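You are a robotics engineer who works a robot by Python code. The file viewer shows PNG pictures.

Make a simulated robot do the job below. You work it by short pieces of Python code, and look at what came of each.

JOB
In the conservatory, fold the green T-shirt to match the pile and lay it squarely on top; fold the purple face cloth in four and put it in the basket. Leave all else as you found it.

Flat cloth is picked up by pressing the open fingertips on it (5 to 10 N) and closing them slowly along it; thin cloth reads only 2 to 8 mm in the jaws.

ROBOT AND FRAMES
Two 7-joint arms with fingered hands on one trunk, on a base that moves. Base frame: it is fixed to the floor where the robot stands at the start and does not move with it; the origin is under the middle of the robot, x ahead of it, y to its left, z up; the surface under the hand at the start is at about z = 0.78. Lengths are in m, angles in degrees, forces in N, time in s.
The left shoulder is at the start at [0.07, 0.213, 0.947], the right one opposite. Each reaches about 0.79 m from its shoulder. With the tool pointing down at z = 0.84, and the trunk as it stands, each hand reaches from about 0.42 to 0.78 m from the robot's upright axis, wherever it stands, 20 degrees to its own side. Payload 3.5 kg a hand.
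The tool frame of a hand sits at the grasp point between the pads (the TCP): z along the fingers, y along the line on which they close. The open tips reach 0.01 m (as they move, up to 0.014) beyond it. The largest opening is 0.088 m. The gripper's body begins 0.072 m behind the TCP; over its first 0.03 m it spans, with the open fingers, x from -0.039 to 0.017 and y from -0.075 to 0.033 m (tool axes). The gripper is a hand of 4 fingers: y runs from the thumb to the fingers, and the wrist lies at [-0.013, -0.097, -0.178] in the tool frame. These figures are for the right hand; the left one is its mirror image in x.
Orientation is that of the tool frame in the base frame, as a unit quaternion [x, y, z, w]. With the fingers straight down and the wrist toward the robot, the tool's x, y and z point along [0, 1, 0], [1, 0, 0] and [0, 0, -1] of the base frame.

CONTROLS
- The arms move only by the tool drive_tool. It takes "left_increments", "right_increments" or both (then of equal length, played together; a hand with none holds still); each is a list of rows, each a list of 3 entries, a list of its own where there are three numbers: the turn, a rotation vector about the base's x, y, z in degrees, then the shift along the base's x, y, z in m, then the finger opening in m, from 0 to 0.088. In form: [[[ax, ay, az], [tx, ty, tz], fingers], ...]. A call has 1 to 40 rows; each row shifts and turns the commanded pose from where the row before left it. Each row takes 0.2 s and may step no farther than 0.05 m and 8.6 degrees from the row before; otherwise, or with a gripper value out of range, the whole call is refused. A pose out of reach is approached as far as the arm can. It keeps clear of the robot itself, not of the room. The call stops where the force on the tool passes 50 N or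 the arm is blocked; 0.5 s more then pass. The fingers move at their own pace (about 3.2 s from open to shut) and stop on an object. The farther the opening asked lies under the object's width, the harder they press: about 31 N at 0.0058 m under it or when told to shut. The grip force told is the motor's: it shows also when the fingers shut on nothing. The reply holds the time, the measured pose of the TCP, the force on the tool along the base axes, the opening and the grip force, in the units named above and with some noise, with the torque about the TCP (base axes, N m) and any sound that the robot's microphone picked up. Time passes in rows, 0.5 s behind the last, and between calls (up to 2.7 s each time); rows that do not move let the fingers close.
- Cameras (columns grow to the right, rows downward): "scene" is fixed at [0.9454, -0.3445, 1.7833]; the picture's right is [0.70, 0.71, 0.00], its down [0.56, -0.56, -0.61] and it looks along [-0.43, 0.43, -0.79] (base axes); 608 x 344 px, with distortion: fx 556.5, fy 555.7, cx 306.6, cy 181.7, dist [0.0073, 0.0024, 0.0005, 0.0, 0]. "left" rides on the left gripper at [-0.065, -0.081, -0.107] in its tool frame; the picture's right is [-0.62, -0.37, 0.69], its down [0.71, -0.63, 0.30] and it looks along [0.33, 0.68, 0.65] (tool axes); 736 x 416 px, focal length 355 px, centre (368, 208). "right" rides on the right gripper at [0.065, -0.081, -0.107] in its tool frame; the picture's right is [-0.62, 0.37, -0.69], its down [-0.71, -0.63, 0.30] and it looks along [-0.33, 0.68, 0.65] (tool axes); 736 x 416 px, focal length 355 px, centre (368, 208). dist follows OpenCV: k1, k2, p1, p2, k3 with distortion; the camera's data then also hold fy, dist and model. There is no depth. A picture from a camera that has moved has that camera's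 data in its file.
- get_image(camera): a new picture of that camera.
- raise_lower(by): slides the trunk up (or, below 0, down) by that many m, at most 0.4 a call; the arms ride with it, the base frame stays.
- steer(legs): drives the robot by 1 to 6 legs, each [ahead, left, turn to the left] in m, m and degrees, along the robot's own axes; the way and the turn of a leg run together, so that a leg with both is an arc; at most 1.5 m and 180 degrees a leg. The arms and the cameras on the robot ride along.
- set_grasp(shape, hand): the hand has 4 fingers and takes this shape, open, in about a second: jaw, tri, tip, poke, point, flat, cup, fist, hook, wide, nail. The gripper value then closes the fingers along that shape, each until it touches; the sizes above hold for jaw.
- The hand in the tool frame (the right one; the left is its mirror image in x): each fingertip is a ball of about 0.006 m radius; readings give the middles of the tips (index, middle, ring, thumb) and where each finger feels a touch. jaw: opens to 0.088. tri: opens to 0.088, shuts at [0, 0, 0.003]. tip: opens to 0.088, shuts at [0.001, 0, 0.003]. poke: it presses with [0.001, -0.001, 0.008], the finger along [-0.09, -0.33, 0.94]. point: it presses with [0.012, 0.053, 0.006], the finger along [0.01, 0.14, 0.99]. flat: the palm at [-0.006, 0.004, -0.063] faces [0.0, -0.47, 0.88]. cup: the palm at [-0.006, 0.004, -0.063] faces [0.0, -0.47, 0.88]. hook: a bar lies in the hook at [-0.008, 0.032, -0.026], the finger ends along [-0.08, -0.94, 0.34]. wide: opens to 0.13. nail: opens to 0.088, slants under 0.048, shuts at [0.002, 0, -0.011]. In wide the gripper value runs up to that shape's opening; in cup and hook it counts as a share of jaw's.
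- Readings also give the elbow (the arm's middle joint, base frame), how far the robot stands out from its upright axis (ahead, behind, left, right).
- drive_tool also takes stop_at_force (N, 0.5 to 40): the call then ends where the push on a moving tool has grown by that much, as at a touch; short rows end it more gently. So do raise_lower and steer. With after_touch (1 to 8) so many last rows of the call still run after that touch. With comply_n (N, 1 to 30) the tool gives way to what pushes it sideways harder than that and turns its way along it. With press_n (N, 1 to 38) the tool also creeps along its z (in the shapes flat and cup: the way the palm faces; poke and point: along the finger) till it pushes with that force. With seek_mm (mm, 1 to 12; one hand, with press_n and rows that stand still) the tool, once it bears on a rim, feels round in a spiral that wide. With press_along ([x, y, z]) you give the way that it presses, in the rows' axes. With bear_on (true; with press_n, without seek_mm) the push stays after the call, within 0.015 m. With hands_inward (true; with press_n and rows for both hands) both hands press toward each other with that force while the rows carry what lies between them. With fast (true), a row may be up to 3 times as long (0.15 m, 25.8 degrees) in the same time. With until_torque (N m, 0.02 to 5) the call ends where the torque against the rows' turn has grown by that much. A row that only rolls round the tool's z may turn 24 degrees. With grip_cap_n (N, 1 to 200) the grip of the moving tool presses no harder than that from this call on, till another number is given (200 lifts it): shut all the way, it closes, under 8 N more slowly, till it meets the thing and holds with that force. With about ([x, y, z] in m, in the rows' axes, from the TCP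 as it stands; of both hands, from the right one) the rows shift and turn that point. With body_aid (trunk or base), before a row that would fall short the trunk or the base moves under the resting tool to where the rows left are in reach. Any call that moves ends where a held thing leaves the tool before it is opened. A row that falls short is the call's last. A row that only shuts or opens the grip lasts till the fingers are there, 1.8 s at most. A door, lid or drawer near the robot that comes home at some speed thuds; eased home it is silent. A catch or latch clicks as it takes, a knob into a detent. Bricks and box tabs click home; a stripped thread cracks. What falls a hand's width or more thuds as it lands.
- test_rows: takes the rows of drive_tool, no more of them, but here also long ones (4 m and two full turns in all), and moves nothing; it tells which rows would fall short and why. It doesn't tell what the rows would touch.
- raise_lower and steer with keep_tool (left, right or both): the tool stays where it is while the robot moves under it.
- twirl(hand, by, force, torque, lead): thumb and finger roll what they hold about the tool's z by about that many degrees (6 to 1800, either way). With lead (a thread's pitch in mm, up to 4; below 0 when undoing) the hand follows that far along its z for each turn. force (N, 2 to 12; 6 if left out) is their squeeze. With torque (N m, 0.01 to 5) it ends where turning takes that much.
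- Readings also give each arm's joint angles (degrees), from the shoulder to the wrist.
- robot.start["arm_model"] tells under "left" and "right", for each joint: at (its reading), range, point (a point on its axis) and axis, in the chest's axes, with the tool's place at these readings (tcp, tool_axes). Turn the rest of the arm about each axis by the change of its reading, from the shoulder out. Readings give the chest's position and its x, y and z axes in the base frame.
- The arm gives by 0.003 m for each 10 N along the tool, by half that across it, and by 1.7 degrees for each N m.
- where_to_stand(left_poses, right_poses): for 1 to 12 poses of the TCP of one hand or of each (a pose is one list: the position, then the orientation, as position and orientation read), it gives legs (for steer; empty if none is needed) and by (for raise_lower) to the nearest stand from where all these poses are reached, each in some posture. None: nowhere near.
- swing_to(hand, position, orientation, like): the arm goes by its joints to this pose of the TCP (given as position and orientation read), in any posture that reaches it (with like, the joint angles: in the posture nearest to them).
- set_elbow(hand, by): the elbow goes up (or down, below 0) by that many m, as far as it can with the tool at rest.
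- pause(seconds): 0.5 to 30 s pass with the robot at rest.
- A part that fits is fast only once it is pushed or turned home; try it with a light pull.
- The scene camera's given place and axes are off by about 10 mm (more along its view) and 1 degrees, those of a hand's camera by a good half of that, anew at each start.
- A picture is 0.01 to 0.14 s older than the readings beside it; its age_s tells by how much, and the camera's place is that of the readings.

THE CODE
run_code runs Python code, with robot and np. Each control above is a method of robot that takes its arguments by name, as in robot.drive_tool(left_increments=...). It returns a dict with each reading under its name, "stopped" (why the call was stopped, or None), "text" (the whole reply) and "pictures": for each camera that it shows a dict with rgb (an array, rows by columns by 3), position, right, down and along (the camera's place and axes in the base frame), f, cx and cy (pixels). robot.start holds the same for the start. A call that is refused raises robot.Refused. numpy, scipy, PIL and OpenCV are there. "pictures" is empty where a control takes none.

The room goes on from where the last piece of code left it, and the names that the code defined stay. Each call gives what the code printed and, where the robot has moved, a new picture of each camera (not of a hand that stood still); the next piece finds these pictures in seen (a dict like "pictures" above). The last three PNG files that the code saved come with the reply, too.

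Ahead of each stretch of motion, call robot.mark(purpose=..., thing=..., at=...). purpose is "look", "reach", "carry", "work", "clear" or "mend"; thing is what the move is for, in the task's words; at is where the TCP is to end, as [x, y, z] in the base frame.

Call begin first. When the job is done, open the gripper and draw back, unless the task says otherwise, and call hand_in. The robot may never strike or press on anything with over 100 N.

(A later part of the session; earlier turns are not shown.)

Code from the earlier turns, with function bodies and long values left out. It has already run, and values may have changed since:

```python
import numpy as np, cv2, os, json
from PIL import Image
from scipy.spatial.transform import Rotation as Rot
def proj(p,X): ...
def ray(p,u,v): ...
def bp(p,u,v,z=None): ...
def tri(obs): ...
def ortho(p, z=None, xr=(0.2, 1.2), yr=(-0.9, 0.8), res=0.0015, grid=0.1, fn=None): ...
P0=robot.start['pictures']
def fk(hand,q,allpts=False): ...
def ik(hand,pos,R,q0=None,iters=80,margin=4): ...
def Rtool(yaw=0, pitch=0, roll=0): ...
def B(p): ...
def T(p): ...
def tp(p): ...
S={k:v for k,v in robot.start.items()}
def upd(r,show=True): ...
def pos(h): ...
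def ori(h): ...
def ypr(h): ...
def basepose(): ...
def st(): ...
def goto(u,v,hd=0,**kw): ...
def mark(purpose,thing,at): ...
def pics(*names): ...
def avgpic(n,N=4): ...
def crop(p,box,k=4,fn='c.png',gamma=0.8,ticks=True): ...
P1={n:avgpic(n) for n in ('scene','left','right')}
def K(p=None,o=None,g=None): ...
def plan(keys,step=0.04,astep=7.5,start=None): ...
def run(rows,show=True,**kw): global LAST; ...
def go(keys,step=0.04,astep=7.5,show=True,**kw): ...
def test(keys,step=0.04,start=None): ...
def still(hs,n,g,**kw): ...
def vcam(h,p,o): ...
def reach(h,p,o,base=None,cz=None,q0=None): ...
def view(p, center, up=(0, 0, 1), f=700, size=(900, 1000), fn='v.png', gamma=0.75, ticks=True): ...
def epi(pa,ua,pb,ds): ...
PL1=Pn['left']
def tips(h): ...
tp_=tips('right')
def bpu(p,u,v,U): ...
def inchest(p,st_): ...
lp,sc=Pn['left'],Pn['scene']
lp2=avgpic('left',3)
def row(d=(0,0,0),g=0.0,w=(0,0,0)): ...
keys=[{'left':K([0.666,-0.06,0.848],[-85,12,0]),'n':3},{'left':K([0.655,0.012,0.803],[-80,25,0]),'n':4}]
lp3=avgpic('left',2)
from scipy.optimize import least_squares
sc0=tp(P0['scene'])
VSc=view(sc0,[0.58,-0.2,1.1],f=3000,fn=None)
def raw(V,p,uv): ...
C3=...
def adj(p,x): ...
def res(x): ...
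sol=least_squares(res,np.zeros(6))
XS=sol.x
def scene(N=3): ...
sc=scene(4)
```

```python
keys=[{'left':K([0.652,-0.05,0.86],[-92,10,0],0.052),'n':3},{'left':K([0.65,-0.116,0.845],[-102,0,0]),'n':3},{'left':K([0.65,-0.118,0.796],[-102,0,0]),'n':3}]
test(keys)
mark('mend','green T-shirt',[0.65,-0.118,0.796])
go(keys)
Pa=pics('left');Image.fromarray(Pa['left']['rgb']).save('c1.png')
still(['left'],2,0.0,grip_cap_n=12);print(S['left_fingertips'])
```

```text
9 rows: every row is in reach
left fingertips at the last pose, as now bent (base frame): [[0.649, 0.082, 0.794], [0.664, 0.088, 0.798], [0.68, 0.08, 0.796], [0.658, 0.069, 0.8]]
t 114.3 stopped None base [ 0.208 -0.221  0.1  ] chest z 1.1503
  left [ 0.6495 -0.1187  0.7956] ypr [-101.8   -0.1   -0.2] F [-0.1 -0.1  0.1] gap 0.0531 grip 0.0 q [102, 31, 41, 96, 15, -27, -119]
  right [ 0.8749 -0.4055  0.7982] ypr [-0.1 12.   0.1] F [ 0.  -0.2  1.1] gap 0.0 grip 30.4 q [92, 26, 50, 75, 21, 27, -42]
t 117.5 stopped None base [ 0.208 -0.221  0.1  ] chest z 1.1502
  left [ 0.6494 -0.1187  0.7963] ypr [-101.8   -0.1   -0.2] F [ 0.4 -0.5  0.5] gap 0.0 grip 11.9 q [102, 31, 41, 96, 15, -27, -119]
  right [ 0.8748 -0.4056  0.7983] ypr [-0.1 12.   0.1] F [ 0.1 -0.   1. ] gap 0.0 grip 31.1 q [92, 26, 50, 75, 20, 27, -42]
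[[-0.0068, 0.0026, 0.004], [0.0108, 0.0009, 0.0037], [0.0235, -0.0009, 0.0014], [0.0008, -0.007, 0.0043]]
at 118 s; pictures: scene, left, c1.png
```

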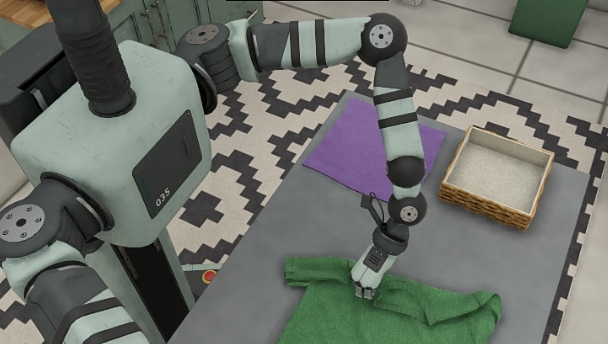

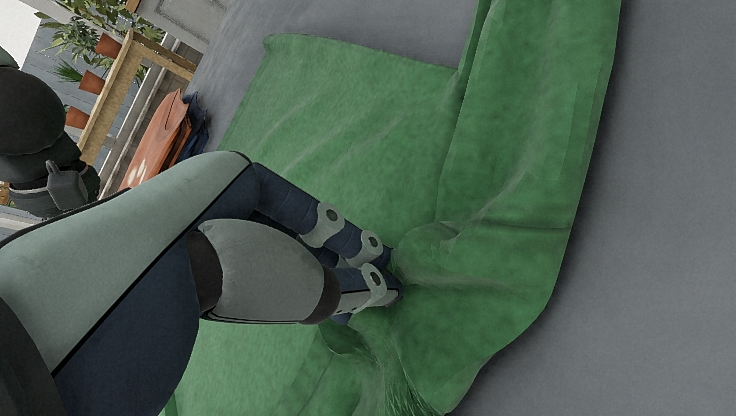

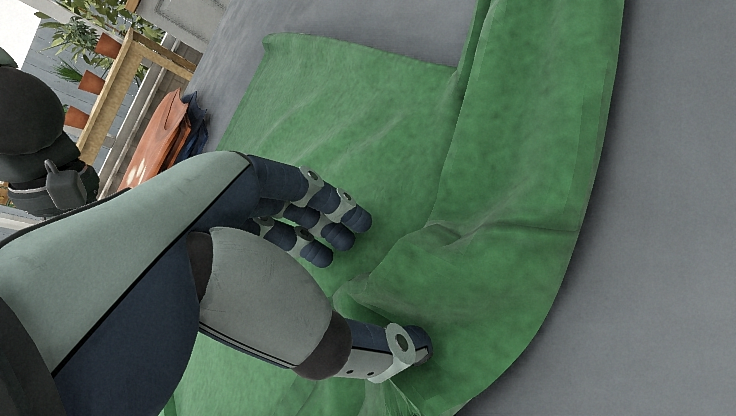

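```python
keys=[{'left':K([0.648,-0.07,0.845],[-98,5,0]),'n':4},{'left':K([0.638,0.005,0.805],[-88,20,0]),'n':4}]
mark('work','green T-shirt',[0.638,0.005,0.805])
go(keys);print(S['left_fingertips'])
sc=scene(2);_=ortho(sc,z=0.785,xr=(0.35,1.1),yr=(-0.35,0.25),res=0.0008,fn='c1.png')
```

```text
t 119.9 stopped None base [ 0.208 -0.221  0.1  ] chest z 1.1512
  left [0.6388 0.0054 0.8049] ypr [-88.5  19.8  -0. ] F [ 0.8 -0.5 -0.2] gap 0.0 grip 12.2 q [97, 58, 38, 92, 2, -46, -127]
  right [ 0.8748 -0.4053  0.7983] ypr [-0.1 12.   0.1] F [-0.1  0.1  1.2] gap 0.0 grip 30.7 q [92, 26, 50, 75, 20, 27, -42]
[[-0.0046, 0.0039, 0.0038], [0.0113, 0.0, 0.0044], [0.0235, -0.0009, 0.0014], [0.0009, -0.0067, 0.0044]]
at 120 s; pictures: scene, left, c1.png
```

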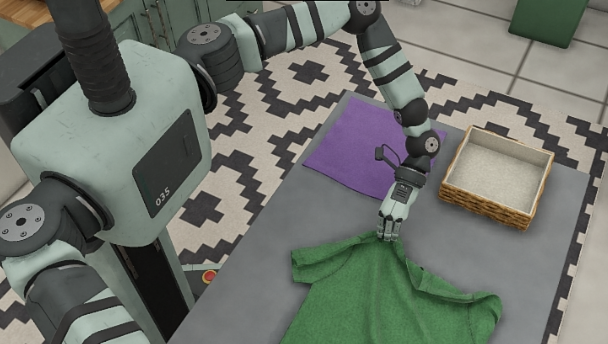

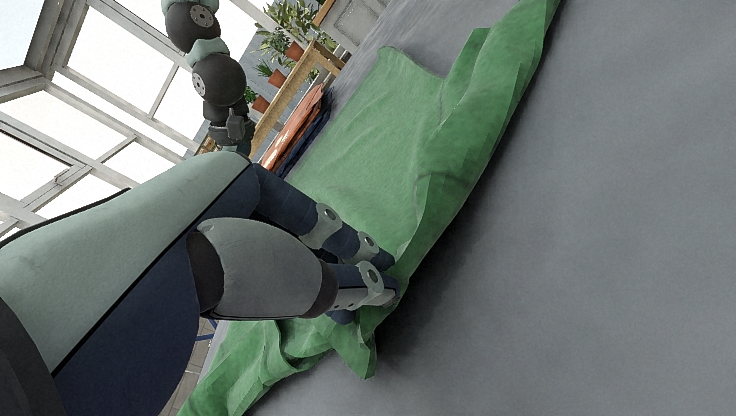

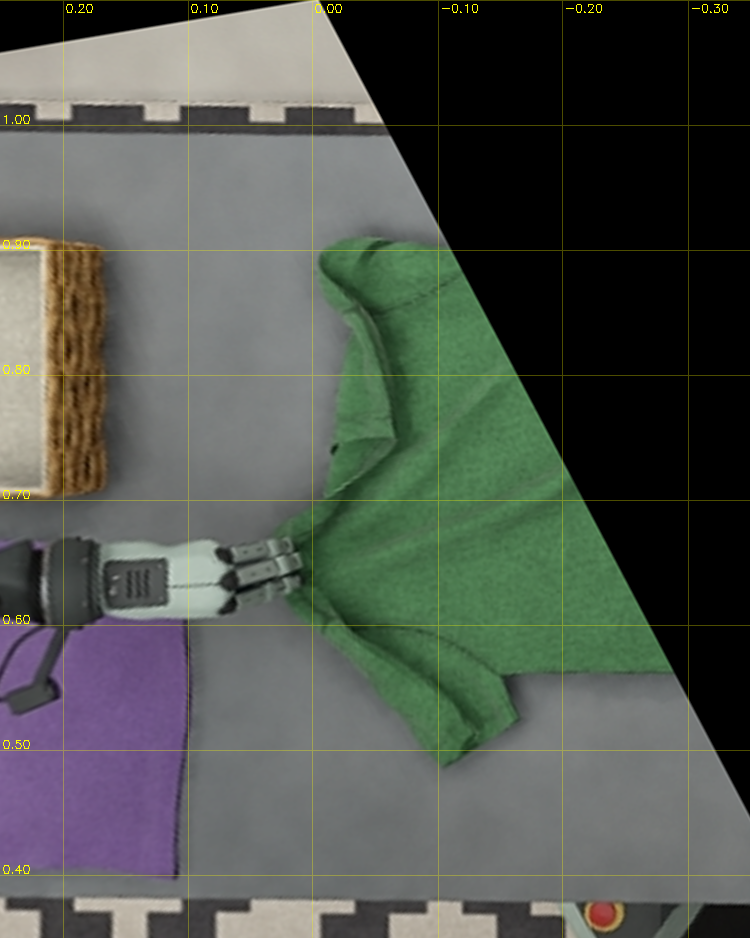

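```python
mark('reach','green T-shirt',[0.77,-0.05,0.87])
still(['left'],1,0.04,show=False)
keys=[{'left':K([0.645,0.015,0.85],[-85,12,0],0.05),'n':3},{'left':K([0.755,-0.03,0.885],[-75,0,0]),'n':4}]
go(keys)
sc=scene(3);lp=avgpic('left',2)
_=ortho(sc,z=0.785,xr=(0.45,0.95),yr=(-0.25,0.1),res=0.0005,grid=0.05,fn='c1.png')
crop(sc,(270,215,520,344),5,'c2.png',gamma=0.8)
crop(lp,(280,100,736,416),2,'c3.png',gamma=0.7)
```

```text
t 123.3 stopped None base [ 0.208 -0.221  0.1  ] chest z 1.1517
  left [ 0.7549 -0.0296  0.885 ] ypr [-74.8   0.3   0.4] F [-0.3 -0.2  0.1] gap 0.0477 grip 0.0 q [111, 40, 44, 85, 20, -33, -104]
  right [ 0.8743 -0.4052  0.7987] ypr [-0.2 12.  -0. ] F [ 0.2 -0.1  0.2] gap 0.0 grip 31.0 q [92, 26, 50, 75, 20, 27, -42]
at 123 s; pictures: scene, left, c1.png, c2.png, c3.png
```

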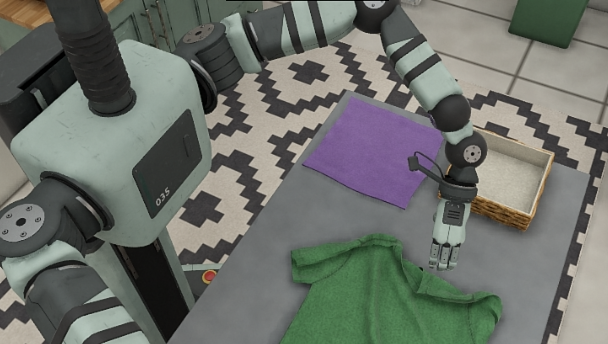

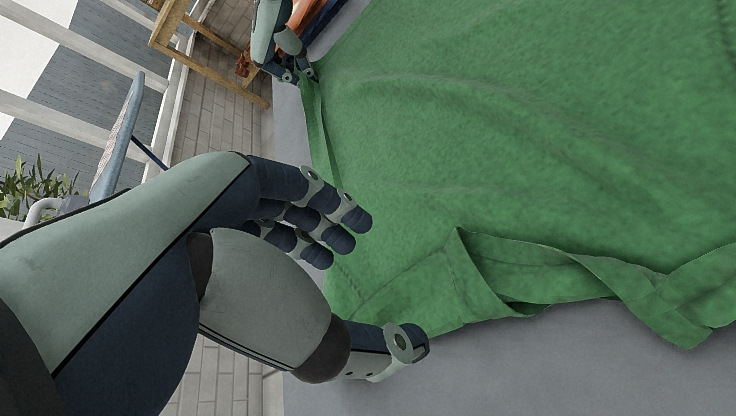

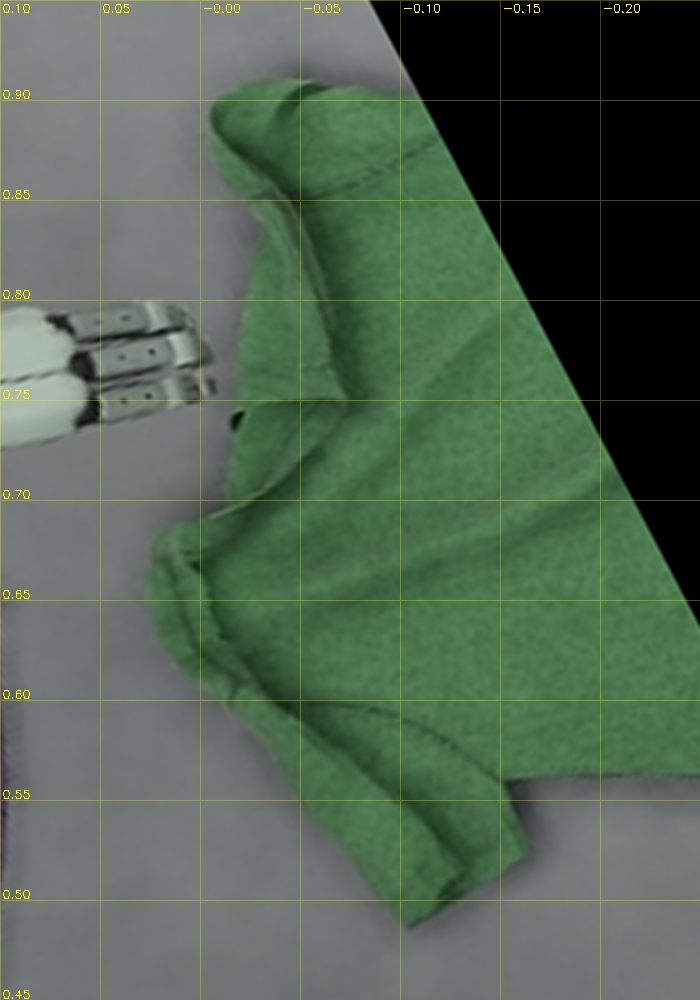

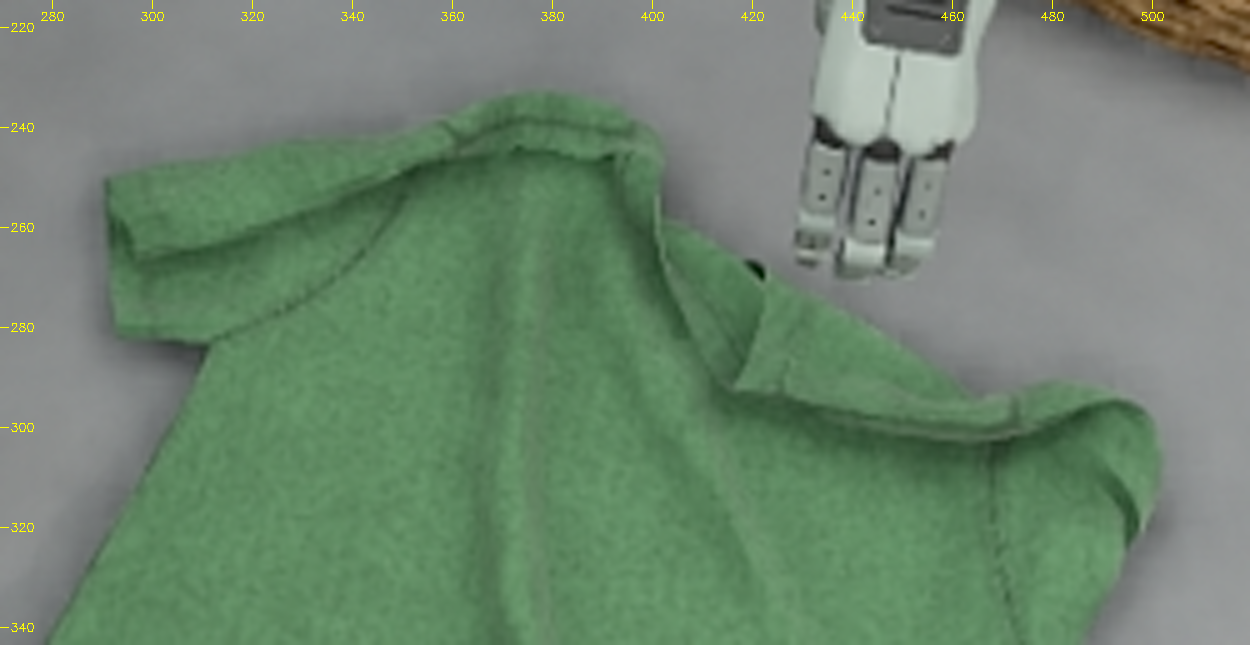

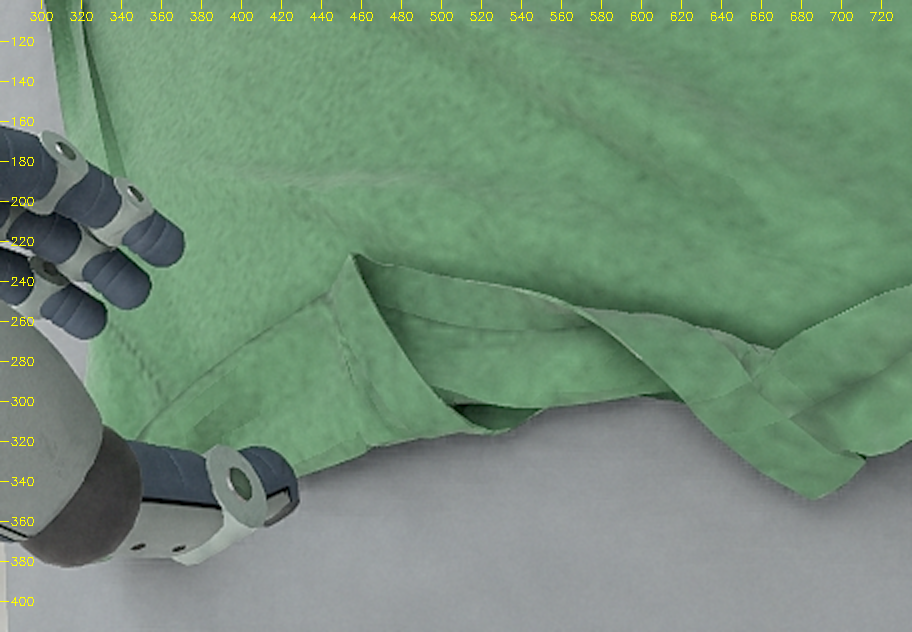

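```python
for nm,a,b in [('neck1',(457,227),(416,292.5)),('neck1 seam',(445,246),(426,294)),('neck2',(690,348),(401,243)),('front collar',(505,302),(423,272))]:
    X,e=tri([(lp,*a),(sc,*b)]);print(nm,X.round(3),np.round(e,4))
for a in [(400,272),(360,305)]: print(a);print(epi(lp,a,sc,np.arange(0.2,0.27,0.01)))
_=ortho(lp,z=0.785,xr=(0.55,0.95),yr=(-0.48,0.08),res=0.0005,grid=0.05,fn='c1.png')
```

```text
neck1 [ 0.751 -0.08   0.798] [0.0001 0.0001]
neck1 seam [ 0.767 -0.073  0.795] [0.0023 0.0023]
neck2 [0.682 0.019 0.785] [0.0004 0.0004]
front collar [ 0.746 -0.027  0.789] [0.0012 0.0012]
(400, 272)
[[  0.774  -0.049   0.841 436.    274.   ]
 [  0.779  -0.053   0.833 438.    279.   ]
 [  0.784  -0.057   0.826 439.    284.   ]
 [  0.789  -0.061   0.818 440.    288.   ]
 [  0.794  -0.066   0.811 441.    293.   ]
 [  0.8    -0.07    0.803 442.    298.   ]
 [  0.805  -0.074   0.796 443.    302.   ]
 [  0.81   -0.078   0.788 444.    307.   ]]
(360, 305)
[[  0.796  -0.038   0.853 451.    272.   ]
 [  0.803  -0.041   0.846 453.    276.   ]
 [  0.809  -0.045   0.839 455.    281.   ]
 [  0.815  -0.048   0.832 457.    285.   ]
 [  0.822  -0.052   0.826 459.    290.   ]
 [  0.828  -0.055   0.819 460.    294.   ]
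 [  0.834  -0.059   0.812 462.    299.   ]
 [  0.841  -0.062   0.805 464.    303.   ]]
at 123 s; pictures: c1.png
```

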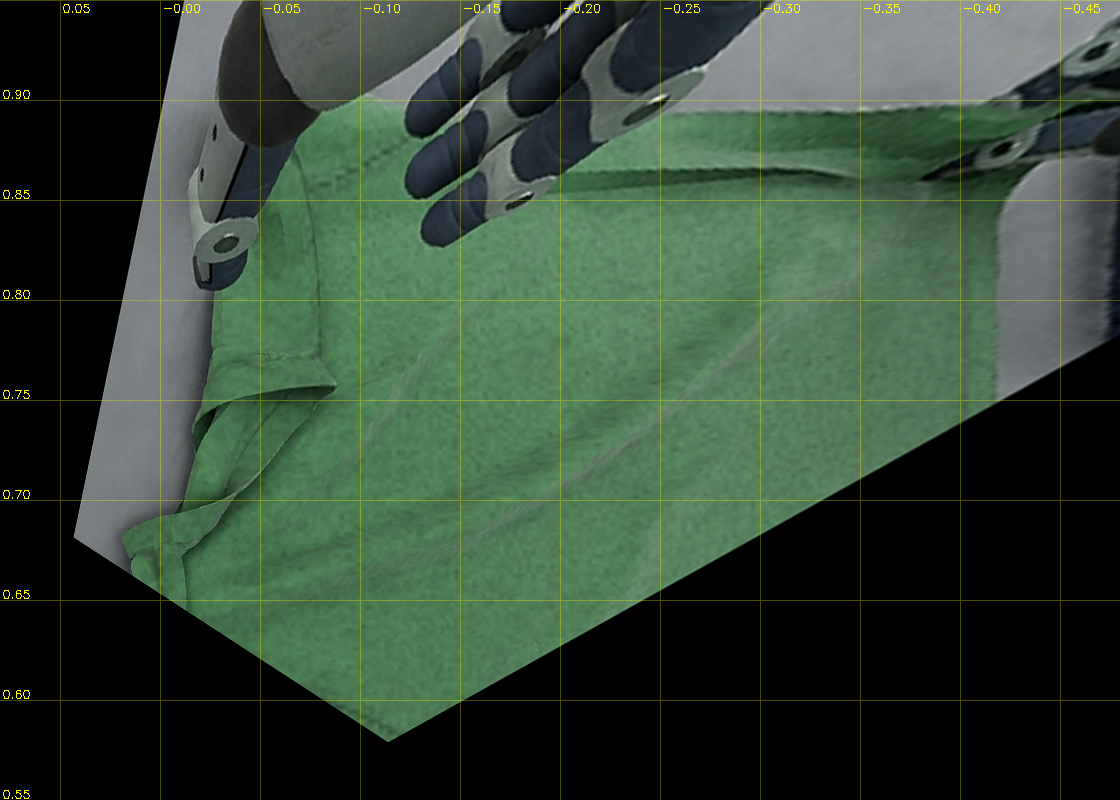

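```python
keys=[{'left':K([0.778,-0.066,0.83],[-85,-15,0],0.05),'n':4},{'left':K([0.778,-0.064,0.802]),'n':2},{'left':K([0.785,0.0,0.802]),'n':4},{'left':K([0.795,0.075,0.800]),'n':4},{'left':K([0.80,0.06,0.87],[-70,-5,0]),'n':3}]
test(keys)
mark('work','green T-shirt',[0.795,0.075,0.80])
go(keys)
sc=scene(3);lp=avgpic('left',2)
_=ortho(sc,z=0.785,xr=(0.45,0.95),yr=(-0.25,0.1),res=0.0005,grid=0.05,fn='c1.png')
```

```text
17 rows: every row is in reach
left fingertips at the last pose, as now bent (base frame): [[0.76, 0.269, 0.864], [0.772, 0.278, 0.864], [0.783, 0.285, 0.867], [0.727, 0.321, 0.871]]
t 127.9 stopped None base [ 0.208 -0.221  0.1  ] chest z 1.1521
  left [0.7995 0.0596 0.8691] ypr [-70.3  -5.4   0.1] F [-0.4  0.1 -0.1] gap 0.0477 grip 0.1 q [106, 36, 40, 62, 24, -46, -110]
  right [ 0.8748 -0.4053  0.7981] ypr [-0.1 12.   0.1] F [ 0.  -0.2  0.8] gap 0.0 grip 31.0 q [92, 26, 50, 75, 20, 27, -42]
at 128 s; pictures: scene, left, c1.png
```

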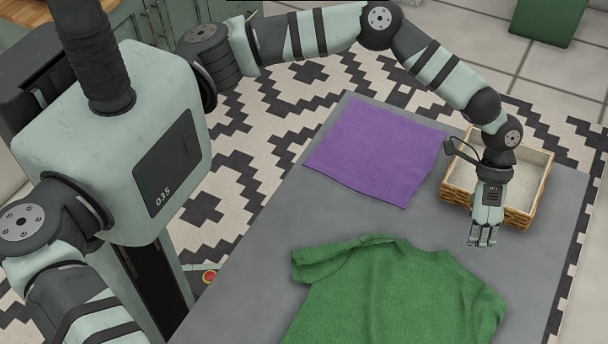

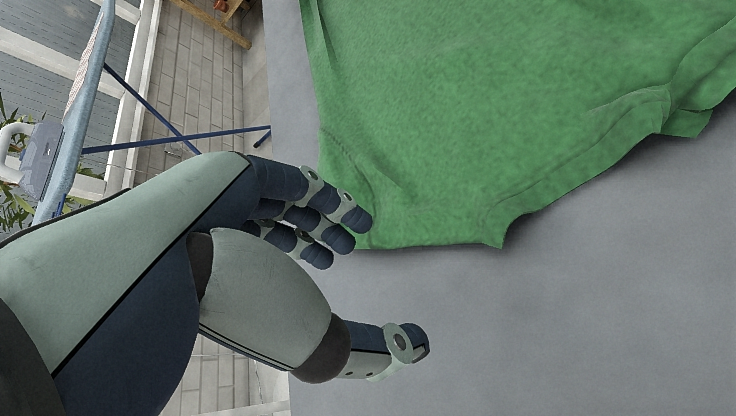

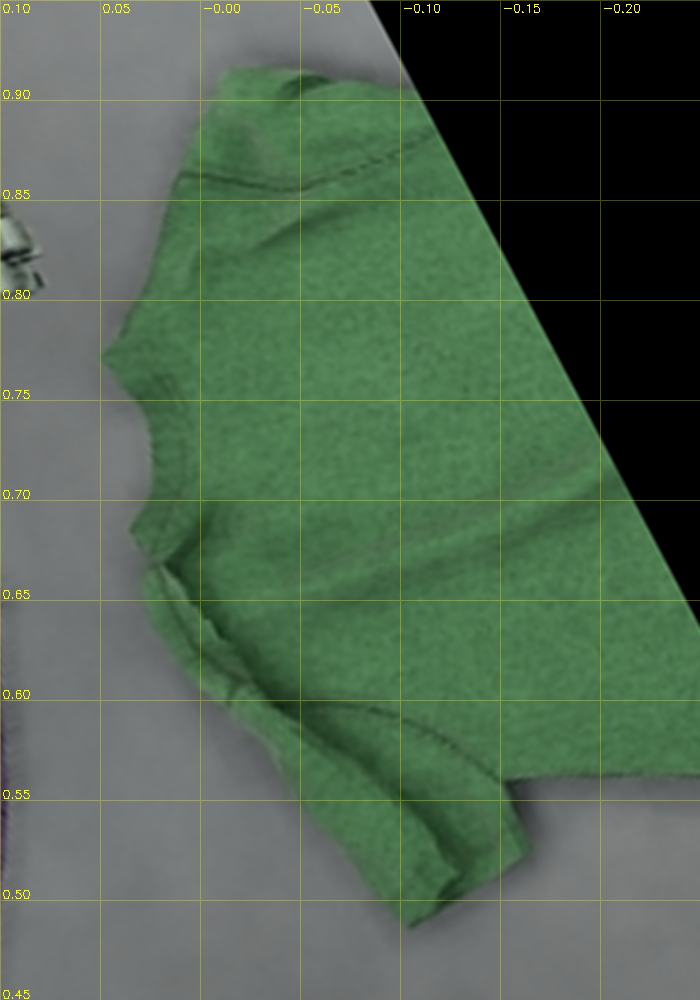

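```python
a=ortho(P1['right'],z=0.815,xr=(0.64,1.0),yr=(-0.78,-0.44),res=0.0006,grid=0.05)
b=ortho(PL1,z=0.815,xr=(0.64,1.0),yr=(-0.78,-0.44),res=0.0006,grid=0.05)
Image.fromarray(np.hstack([a,b])).save('c1.png')
crop(PL1,(580,150,736,295),7,'c2.png')
_=ortho(lp,z=0.785,xr=(0.55,0.95),yr=(-0.3,0.08),res=0.0005,grid=0.05,fn='c3.png')
```

```text
at 128 s; pictures: c1.png, c2.png, c3.png
```

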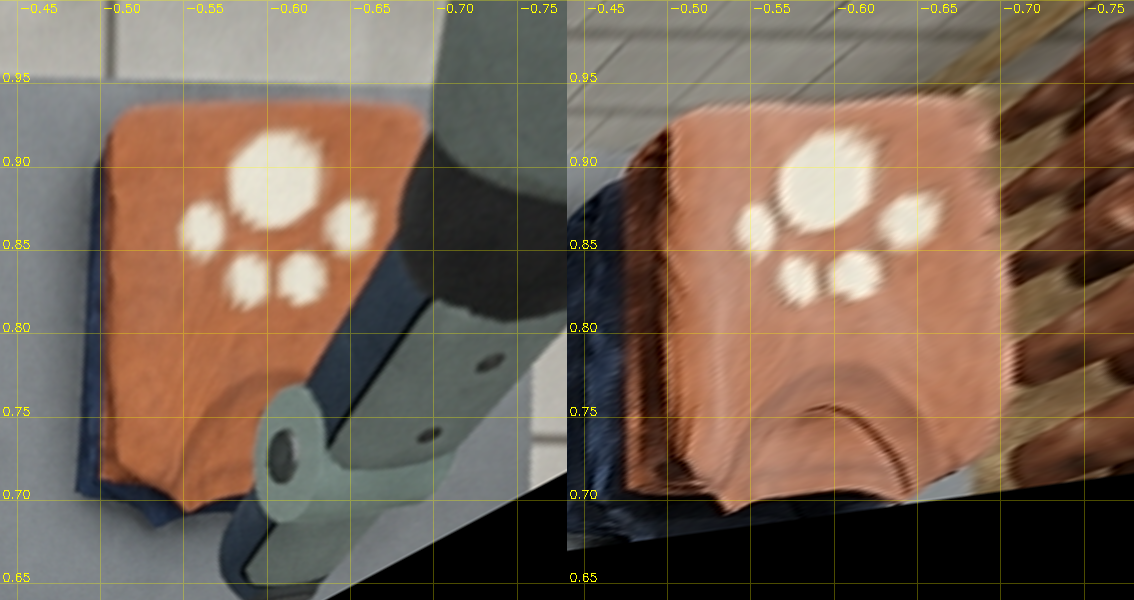

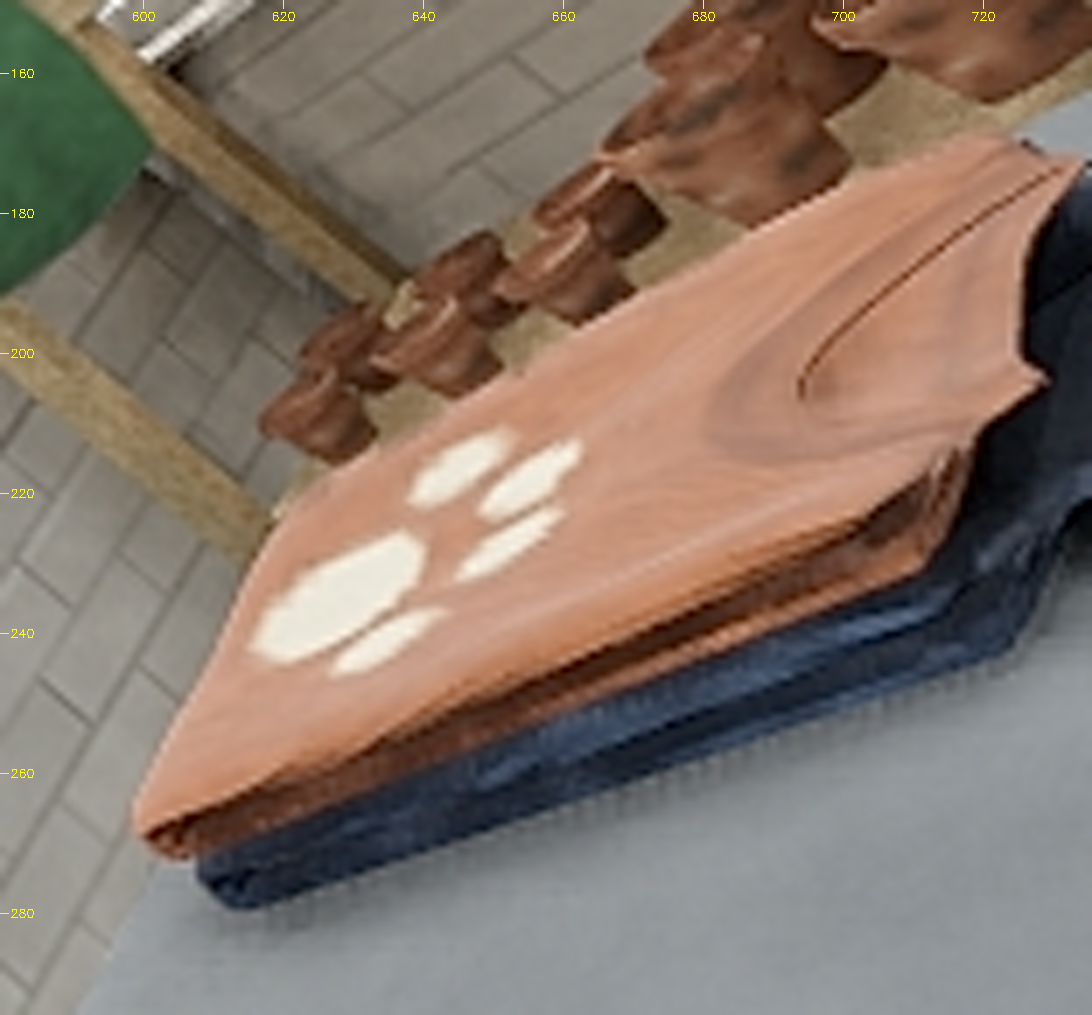

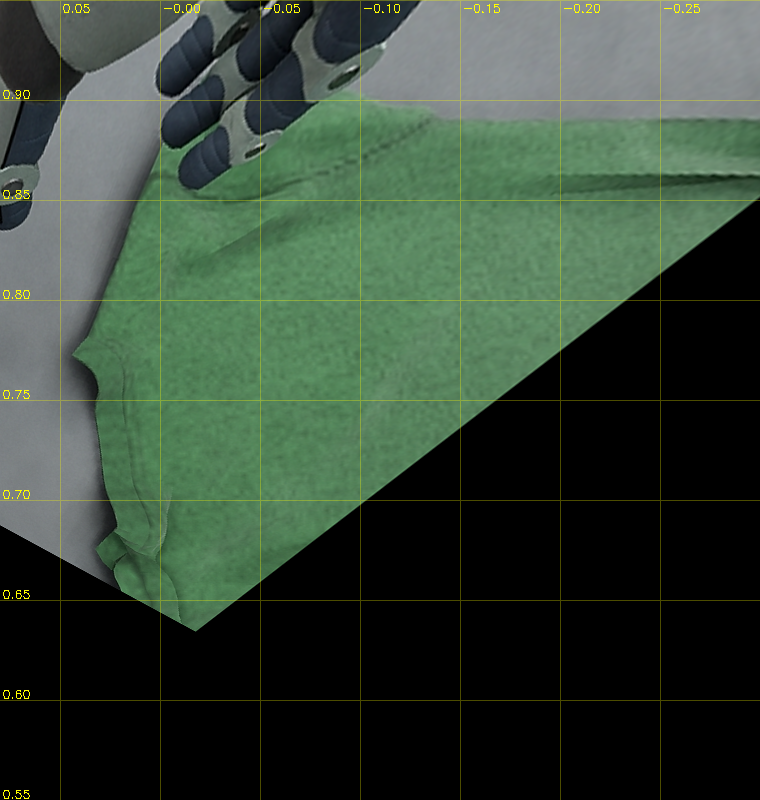

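```python
keys=[{'left':K([0.87,-0.02,0.86],[-20,0,0],0.05),'n':5},{'left':K([0.893,-0.042,0.812],[0,0,0]),'n':4}]
test(keys+[{'left':K([0.893,-0.042,0.785])}])
mark('reach','green T-shirt',[0.893,-0.042,0.79])
go(keys)
lp=avgpic('left',2)
_=ortho(lp,z=0.788,xr=(0.75,0.98),yr=(-0.25,0.06),res=0.0004,grid=0.05,fn='c1.png');print(tips('left').round(3))
```

```text
12 rows: every row is in reach
left fingertips at the last pose, as now bent (base frame): [[0.896, 0.231, 0.783], [0.892, 0.245, 0.783], [0.889, 0.258, 0.786], [0.836, 0.217, 0.783]]
t 131.2 stopped None base [ 0.208 -0.221  0.1  ] chest z 1.1529
  left [ 0.8937 -0.0419  0.8125] ypr [ 0.1  0.1 -0.3] F [-0.  -0.1 -0.2] gap 0.0477 grip 0.1 q [90, 20, 60, 56, 36, 9, -48]
  right [ 0.8748 -0.4057  0.7979] ypr [-0.2 12.   0.2] F [0.  0.1 1.2] gap 0.0 grip 30.8 q [92, 26, 50, 75, 20, 27, -42]
[[ 0.924 -0.047  0.81 ]
 [ 0.924 -0.033  0.81 ]
 [ 0.925 -0.02   0.813]
 [ 0.863 -0.043  0.811]]
at 131 s; pictures: scene, left, c1.png
```

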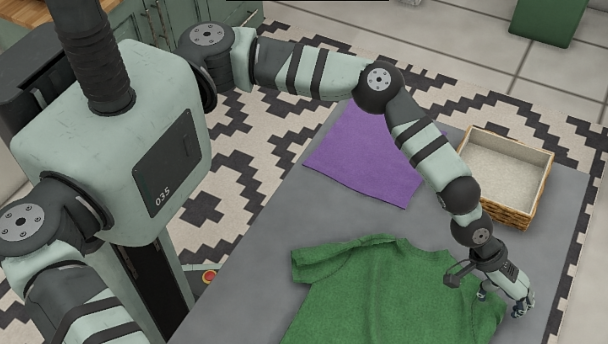

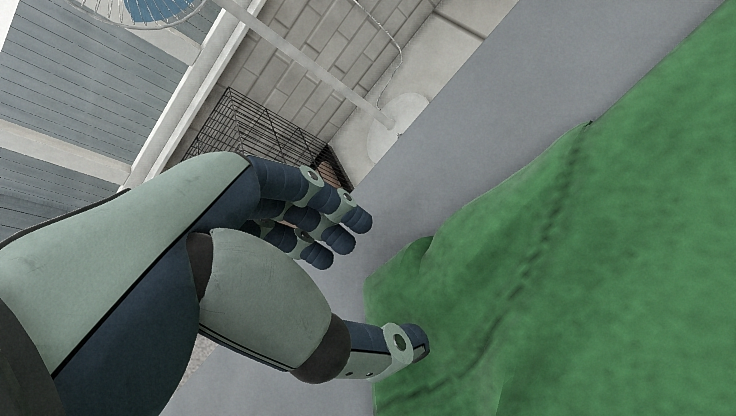

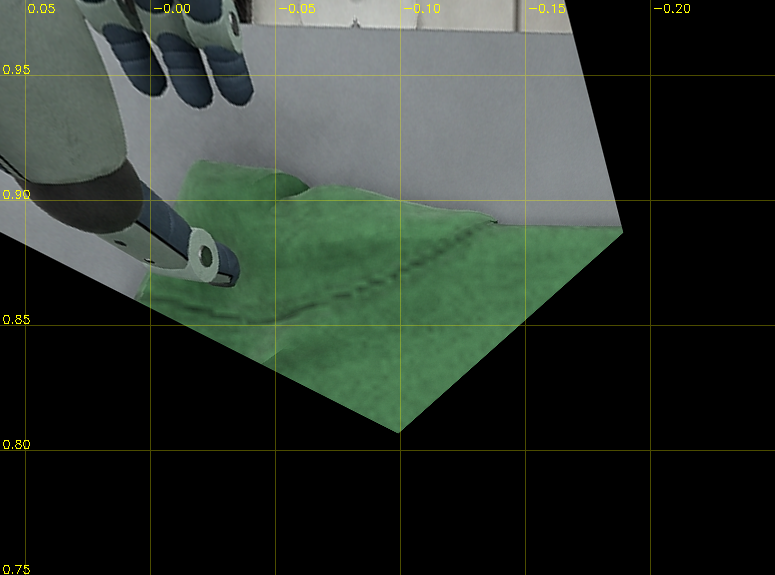

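```python
r=run({'left_increments':[row((0,0,-0.012),0.05),row((0,0,-0.008),0.05)]+[row(g=0.05)]*4+[row(g=0.0)]*2},press_n=5,grip_cap_n=12)
print(S['left_fingertips'])
```

```text
t 135.6 stopped None base [ 0.208 -0.221  0.1  ] chest z 1.1532
  left [ 0.8937 -0.0426  0.7865] ypr [ 0.   0.1 -0.3] F [-1.2 -0.7  3.9] gap 0.0 grip 11.7 q [86, 18, 59, 52, 33, 8, -49]
  right [ 0.8746 -0.406   0.798 ] ypr [-0.1 12.   0.1] F [0.1 0.1 1. ] gap 0.0 grip 30.5 q [92, 26, 50, 75, 20, 27, -42]
[[-0.0084, 0.0027, 0.0025], [0.0098, -0.0013, 0.0035], [0.0237, -0.0023, 0.0004], [-0.0001, -0.0095, 0.0034]]
at 136 s; pictures: scene, left
```

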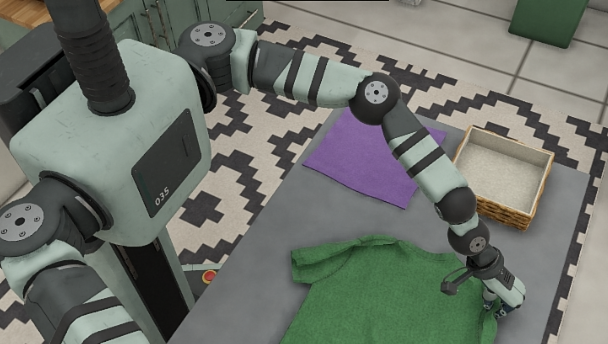

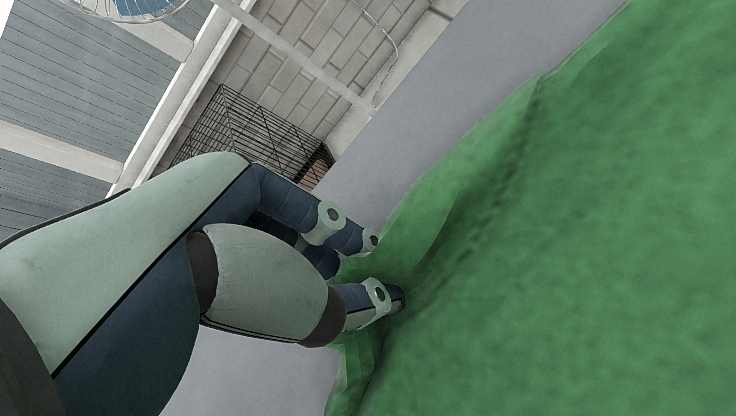

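```python
sc=scene(3)
_=ortho(sc,z=0.785,xr=(0.45,0.95),yr=(-0.3,0.1),res=0.0005,grid=0.05,fn='c1.png')
rp=avgpic('right',2)
_=ortho(rp,z=0.783,xr=(0.75,1.0),yr=(-0.5,-0.2),res=0.0004,grid=0.05,fn='c2.png')
```

```text
at 136 s; pictures: c1.png, c2.png
```

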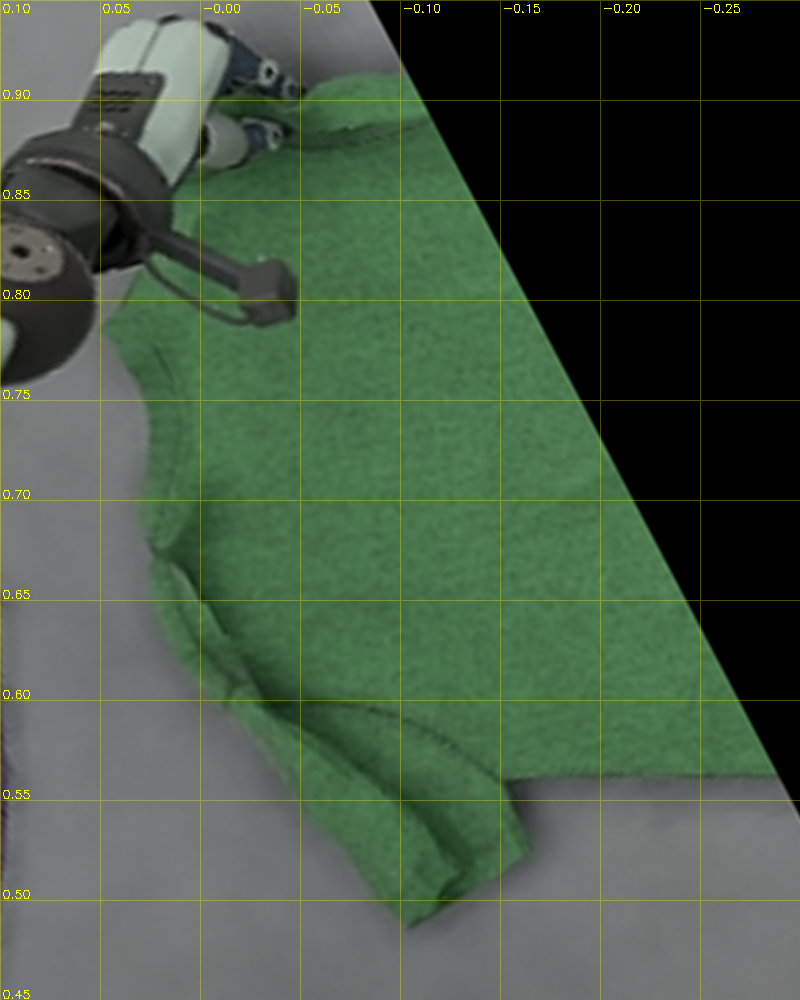

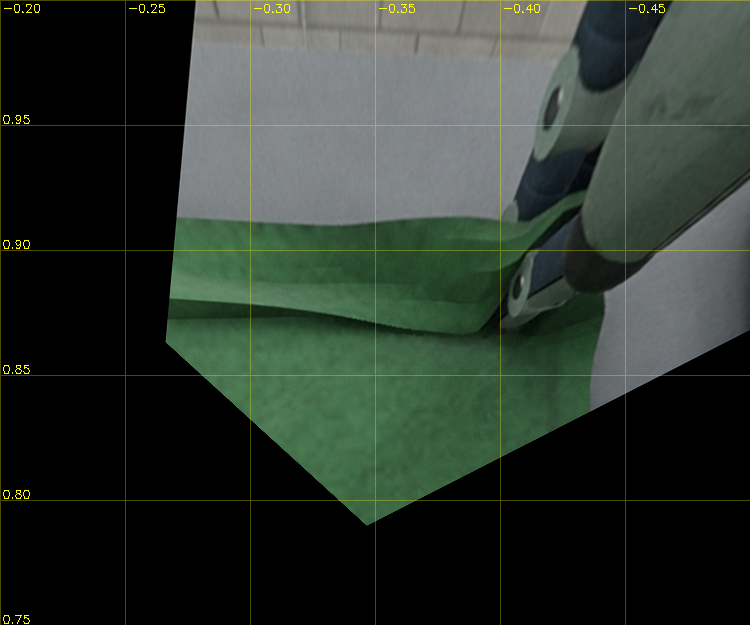

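```python
vl,vr=-0.042,-0.406
keys=[{'left':K([0.878,vl,0.822],[0,6,0]),'right':K([0.868,vr,0.818],[0,14,0]),'n':3},
      {'left':K([0.832,vl,0.842],[0,15,0]),'right':K([0.832,vr,0.833],[0,20,0]),'n':3},
      {'left':K([0.782,vl,0.808],[0,27,0]),'right':K([0.79,vr,0.803],[0,27,0]),'n':4}]
test(keys)
mark('work','green T-shirt',[0.782,vl,0.808])
go(keys)
sc=scene(3)
_=ortho(sc,z=0.79,xr=(0.45,0.95),yr=(-0.3,0.1),res=0.0005,grid=0.05,fn='c1.png')
```

```text
10 rows: every row is in reach
left fingertips at the last pose, as now bent (base frame): [[0.765, 0.191, 0.803], [0.757, 0.204, 0.801], [0.75, 0.215, 0.804], [0.751, 0.193, 0.798]]
right fingertips at the last pose, as now bent (base frame): [[0.877, -0.143, 0.801], [0.881, -0.159, 0.8], [0.882, -0.172, 0.802], [0.871, -0.151, 0.798]]
t 138.9 stopped None base [ 0.208 -0.221  0.1  ] chest z 1.151
  left [ 0.7822 -0.0416  0.8066] ypr [ 0.2 26.9  0. ] F [ 0.1 -0.8  1. ] gap 0.0 grip 12.1 q [93, 35, 36, 105, -14, 60, -60]
  right [ 0.7905 -0.4051  0.8038] ypr [-0.2 26.7 -0.2] F [0.1 0.1 0.2] gap 0.0 grip 31.1 q [96, 32, 32, 103, -11, 59, -54]
at 139 s; pictures: scene, right, left, c1.png
```

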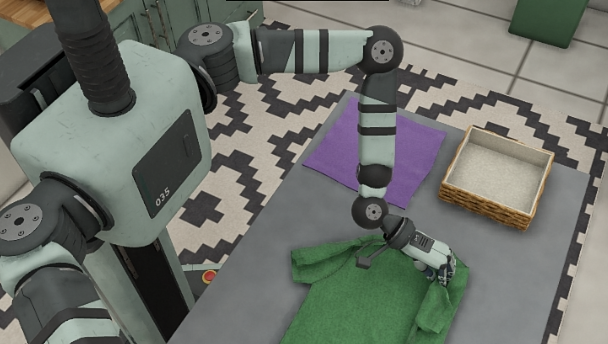

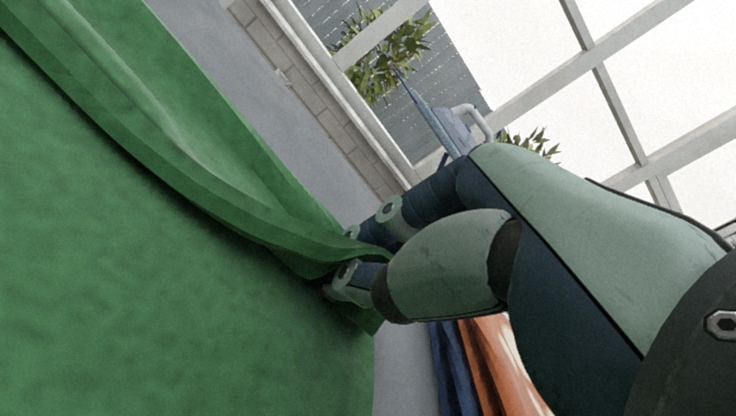

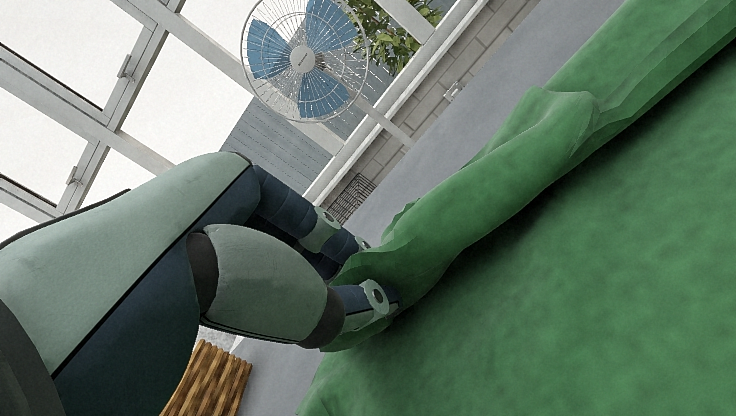

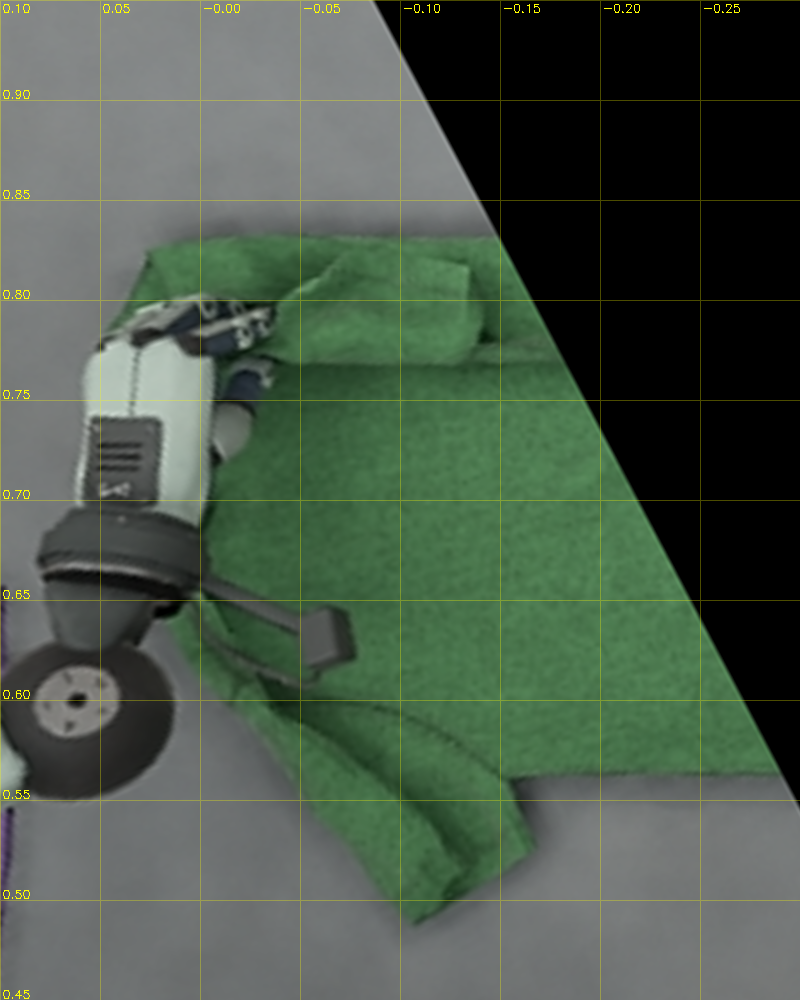

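```python
rp=avgpic('right',2);lp=avgpic('left',2)
for uv in [(145,0),(240,125),(330,220)]: print([bp(rp,*uv,z).round(3) for z in (0.785,0.79,0.795)])
for uv in [(627,0),(548,88)]: print([bp(lp,*uv,z).round(3) for z in (0.785,0.79,0.795)])
print(bp(rp,0,30,0.79),bp(rp,150,190,0.79),bp(rp,374,400,0.783))
```

```text
[array([ 0.869, -0.255,  0.785]), array([ 0.856, -0.261,  0.79 ]), array([ 0.843, -0.266,  0.795])]
[array([ 0.849, -0.327,  0.785]), array([ 0.837, -0.328,  0.79 ]), array([ 0.826, -0.329,  0.795])]
[array([ 0.851, -0.397,  0.785]), array([ 0.839, -0.393,  0.79 ]), array([ 0.827, -0.389,  0.795])]
[array([ 0.837, -0.191,  0.785]), array([ 0.826, -0.186,  0.79 ]), array([ 0.815, -0.18 ,  0.795])]
[array([ 0.833, -0.145,  0.785]), array([ 0.823, -0.143,  0.79 ]), array([ 0.812, -0.14 ,  0.795])]
[ 0.76734719 -0.27917647  0.79      ] [ 0.7599141  -0.33002013  0.79      ] [ 0.76407326 -0.44052814  0.783     ]
at 139 s; pictures: none, as the robot has not moved
```

```python
mark('clear','green T-shirt',[0.68,-0.04,0.9])
run({'left_increments':[row((0,0,0.002),0.035),row(g=0.035)],'right_increments':[row((0,0,0.005),0.035),row(g=0.035)]},show=False)
keys=[{'left':K([0.735,vl,0.815],[0,8,0],0.035),'right':K([0.735,vr,0.812],[0,8,0],0.035),'n':4},
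      {'left':K([0.65,-0.05,0.90],[-20,-5,0],0.05),'right':K([0.62,-0.39,0.92],[0,-5,0],0.05),'n':4}]
go(keys,show=False)
mark('reach','green T-shirt',[0.62,-0.39,1.01])
upd(robot.raise_lower(by=0.09))
sc=scene(3);rp=avgpic('right',2);lp=avgpic('left',2)
_=ortho(sc,z=0.787,xr=(0.45,0.95),yr=(-0.5,0.1),res=0.0006,grid=0.05,fn='c1.png')
_=ortho(rp,z=0.787,xr=(0.45,0.95),yr=(-0.5,0.1),res=0.0006,grid=0.05,fn='c2.png')
_=ortho(lp,z=0.787,xr=(0.45,0.95),yr=(-0.5,0.1),res=0.0006,grid=0.05,fn='c3.png')
```

```text
t 144.5 stopped None base [ 0.208 -0.221  0.1  ] chest z 1.2416
  left [ 0.6504 -0.0498  0.9896] ypr [-20.   -4.9   0.1] F [-0.6  0.1 -0.3] gap 0.0483 grip 0.0 q [110, 52, 64, 129, 55, 22, -39]
  right [ 0.621  -0.3905  1.009 ] ypr [ 0.2 -4.8  0.3] F [ 0.1 -0.4  0.5] gap 0.0484 grip 0.0 q [121, 41, 58, 138, 67, 24, 3]
at 145 s; pictures: scene, right, left, c1.png, c2.png, c3.png
```

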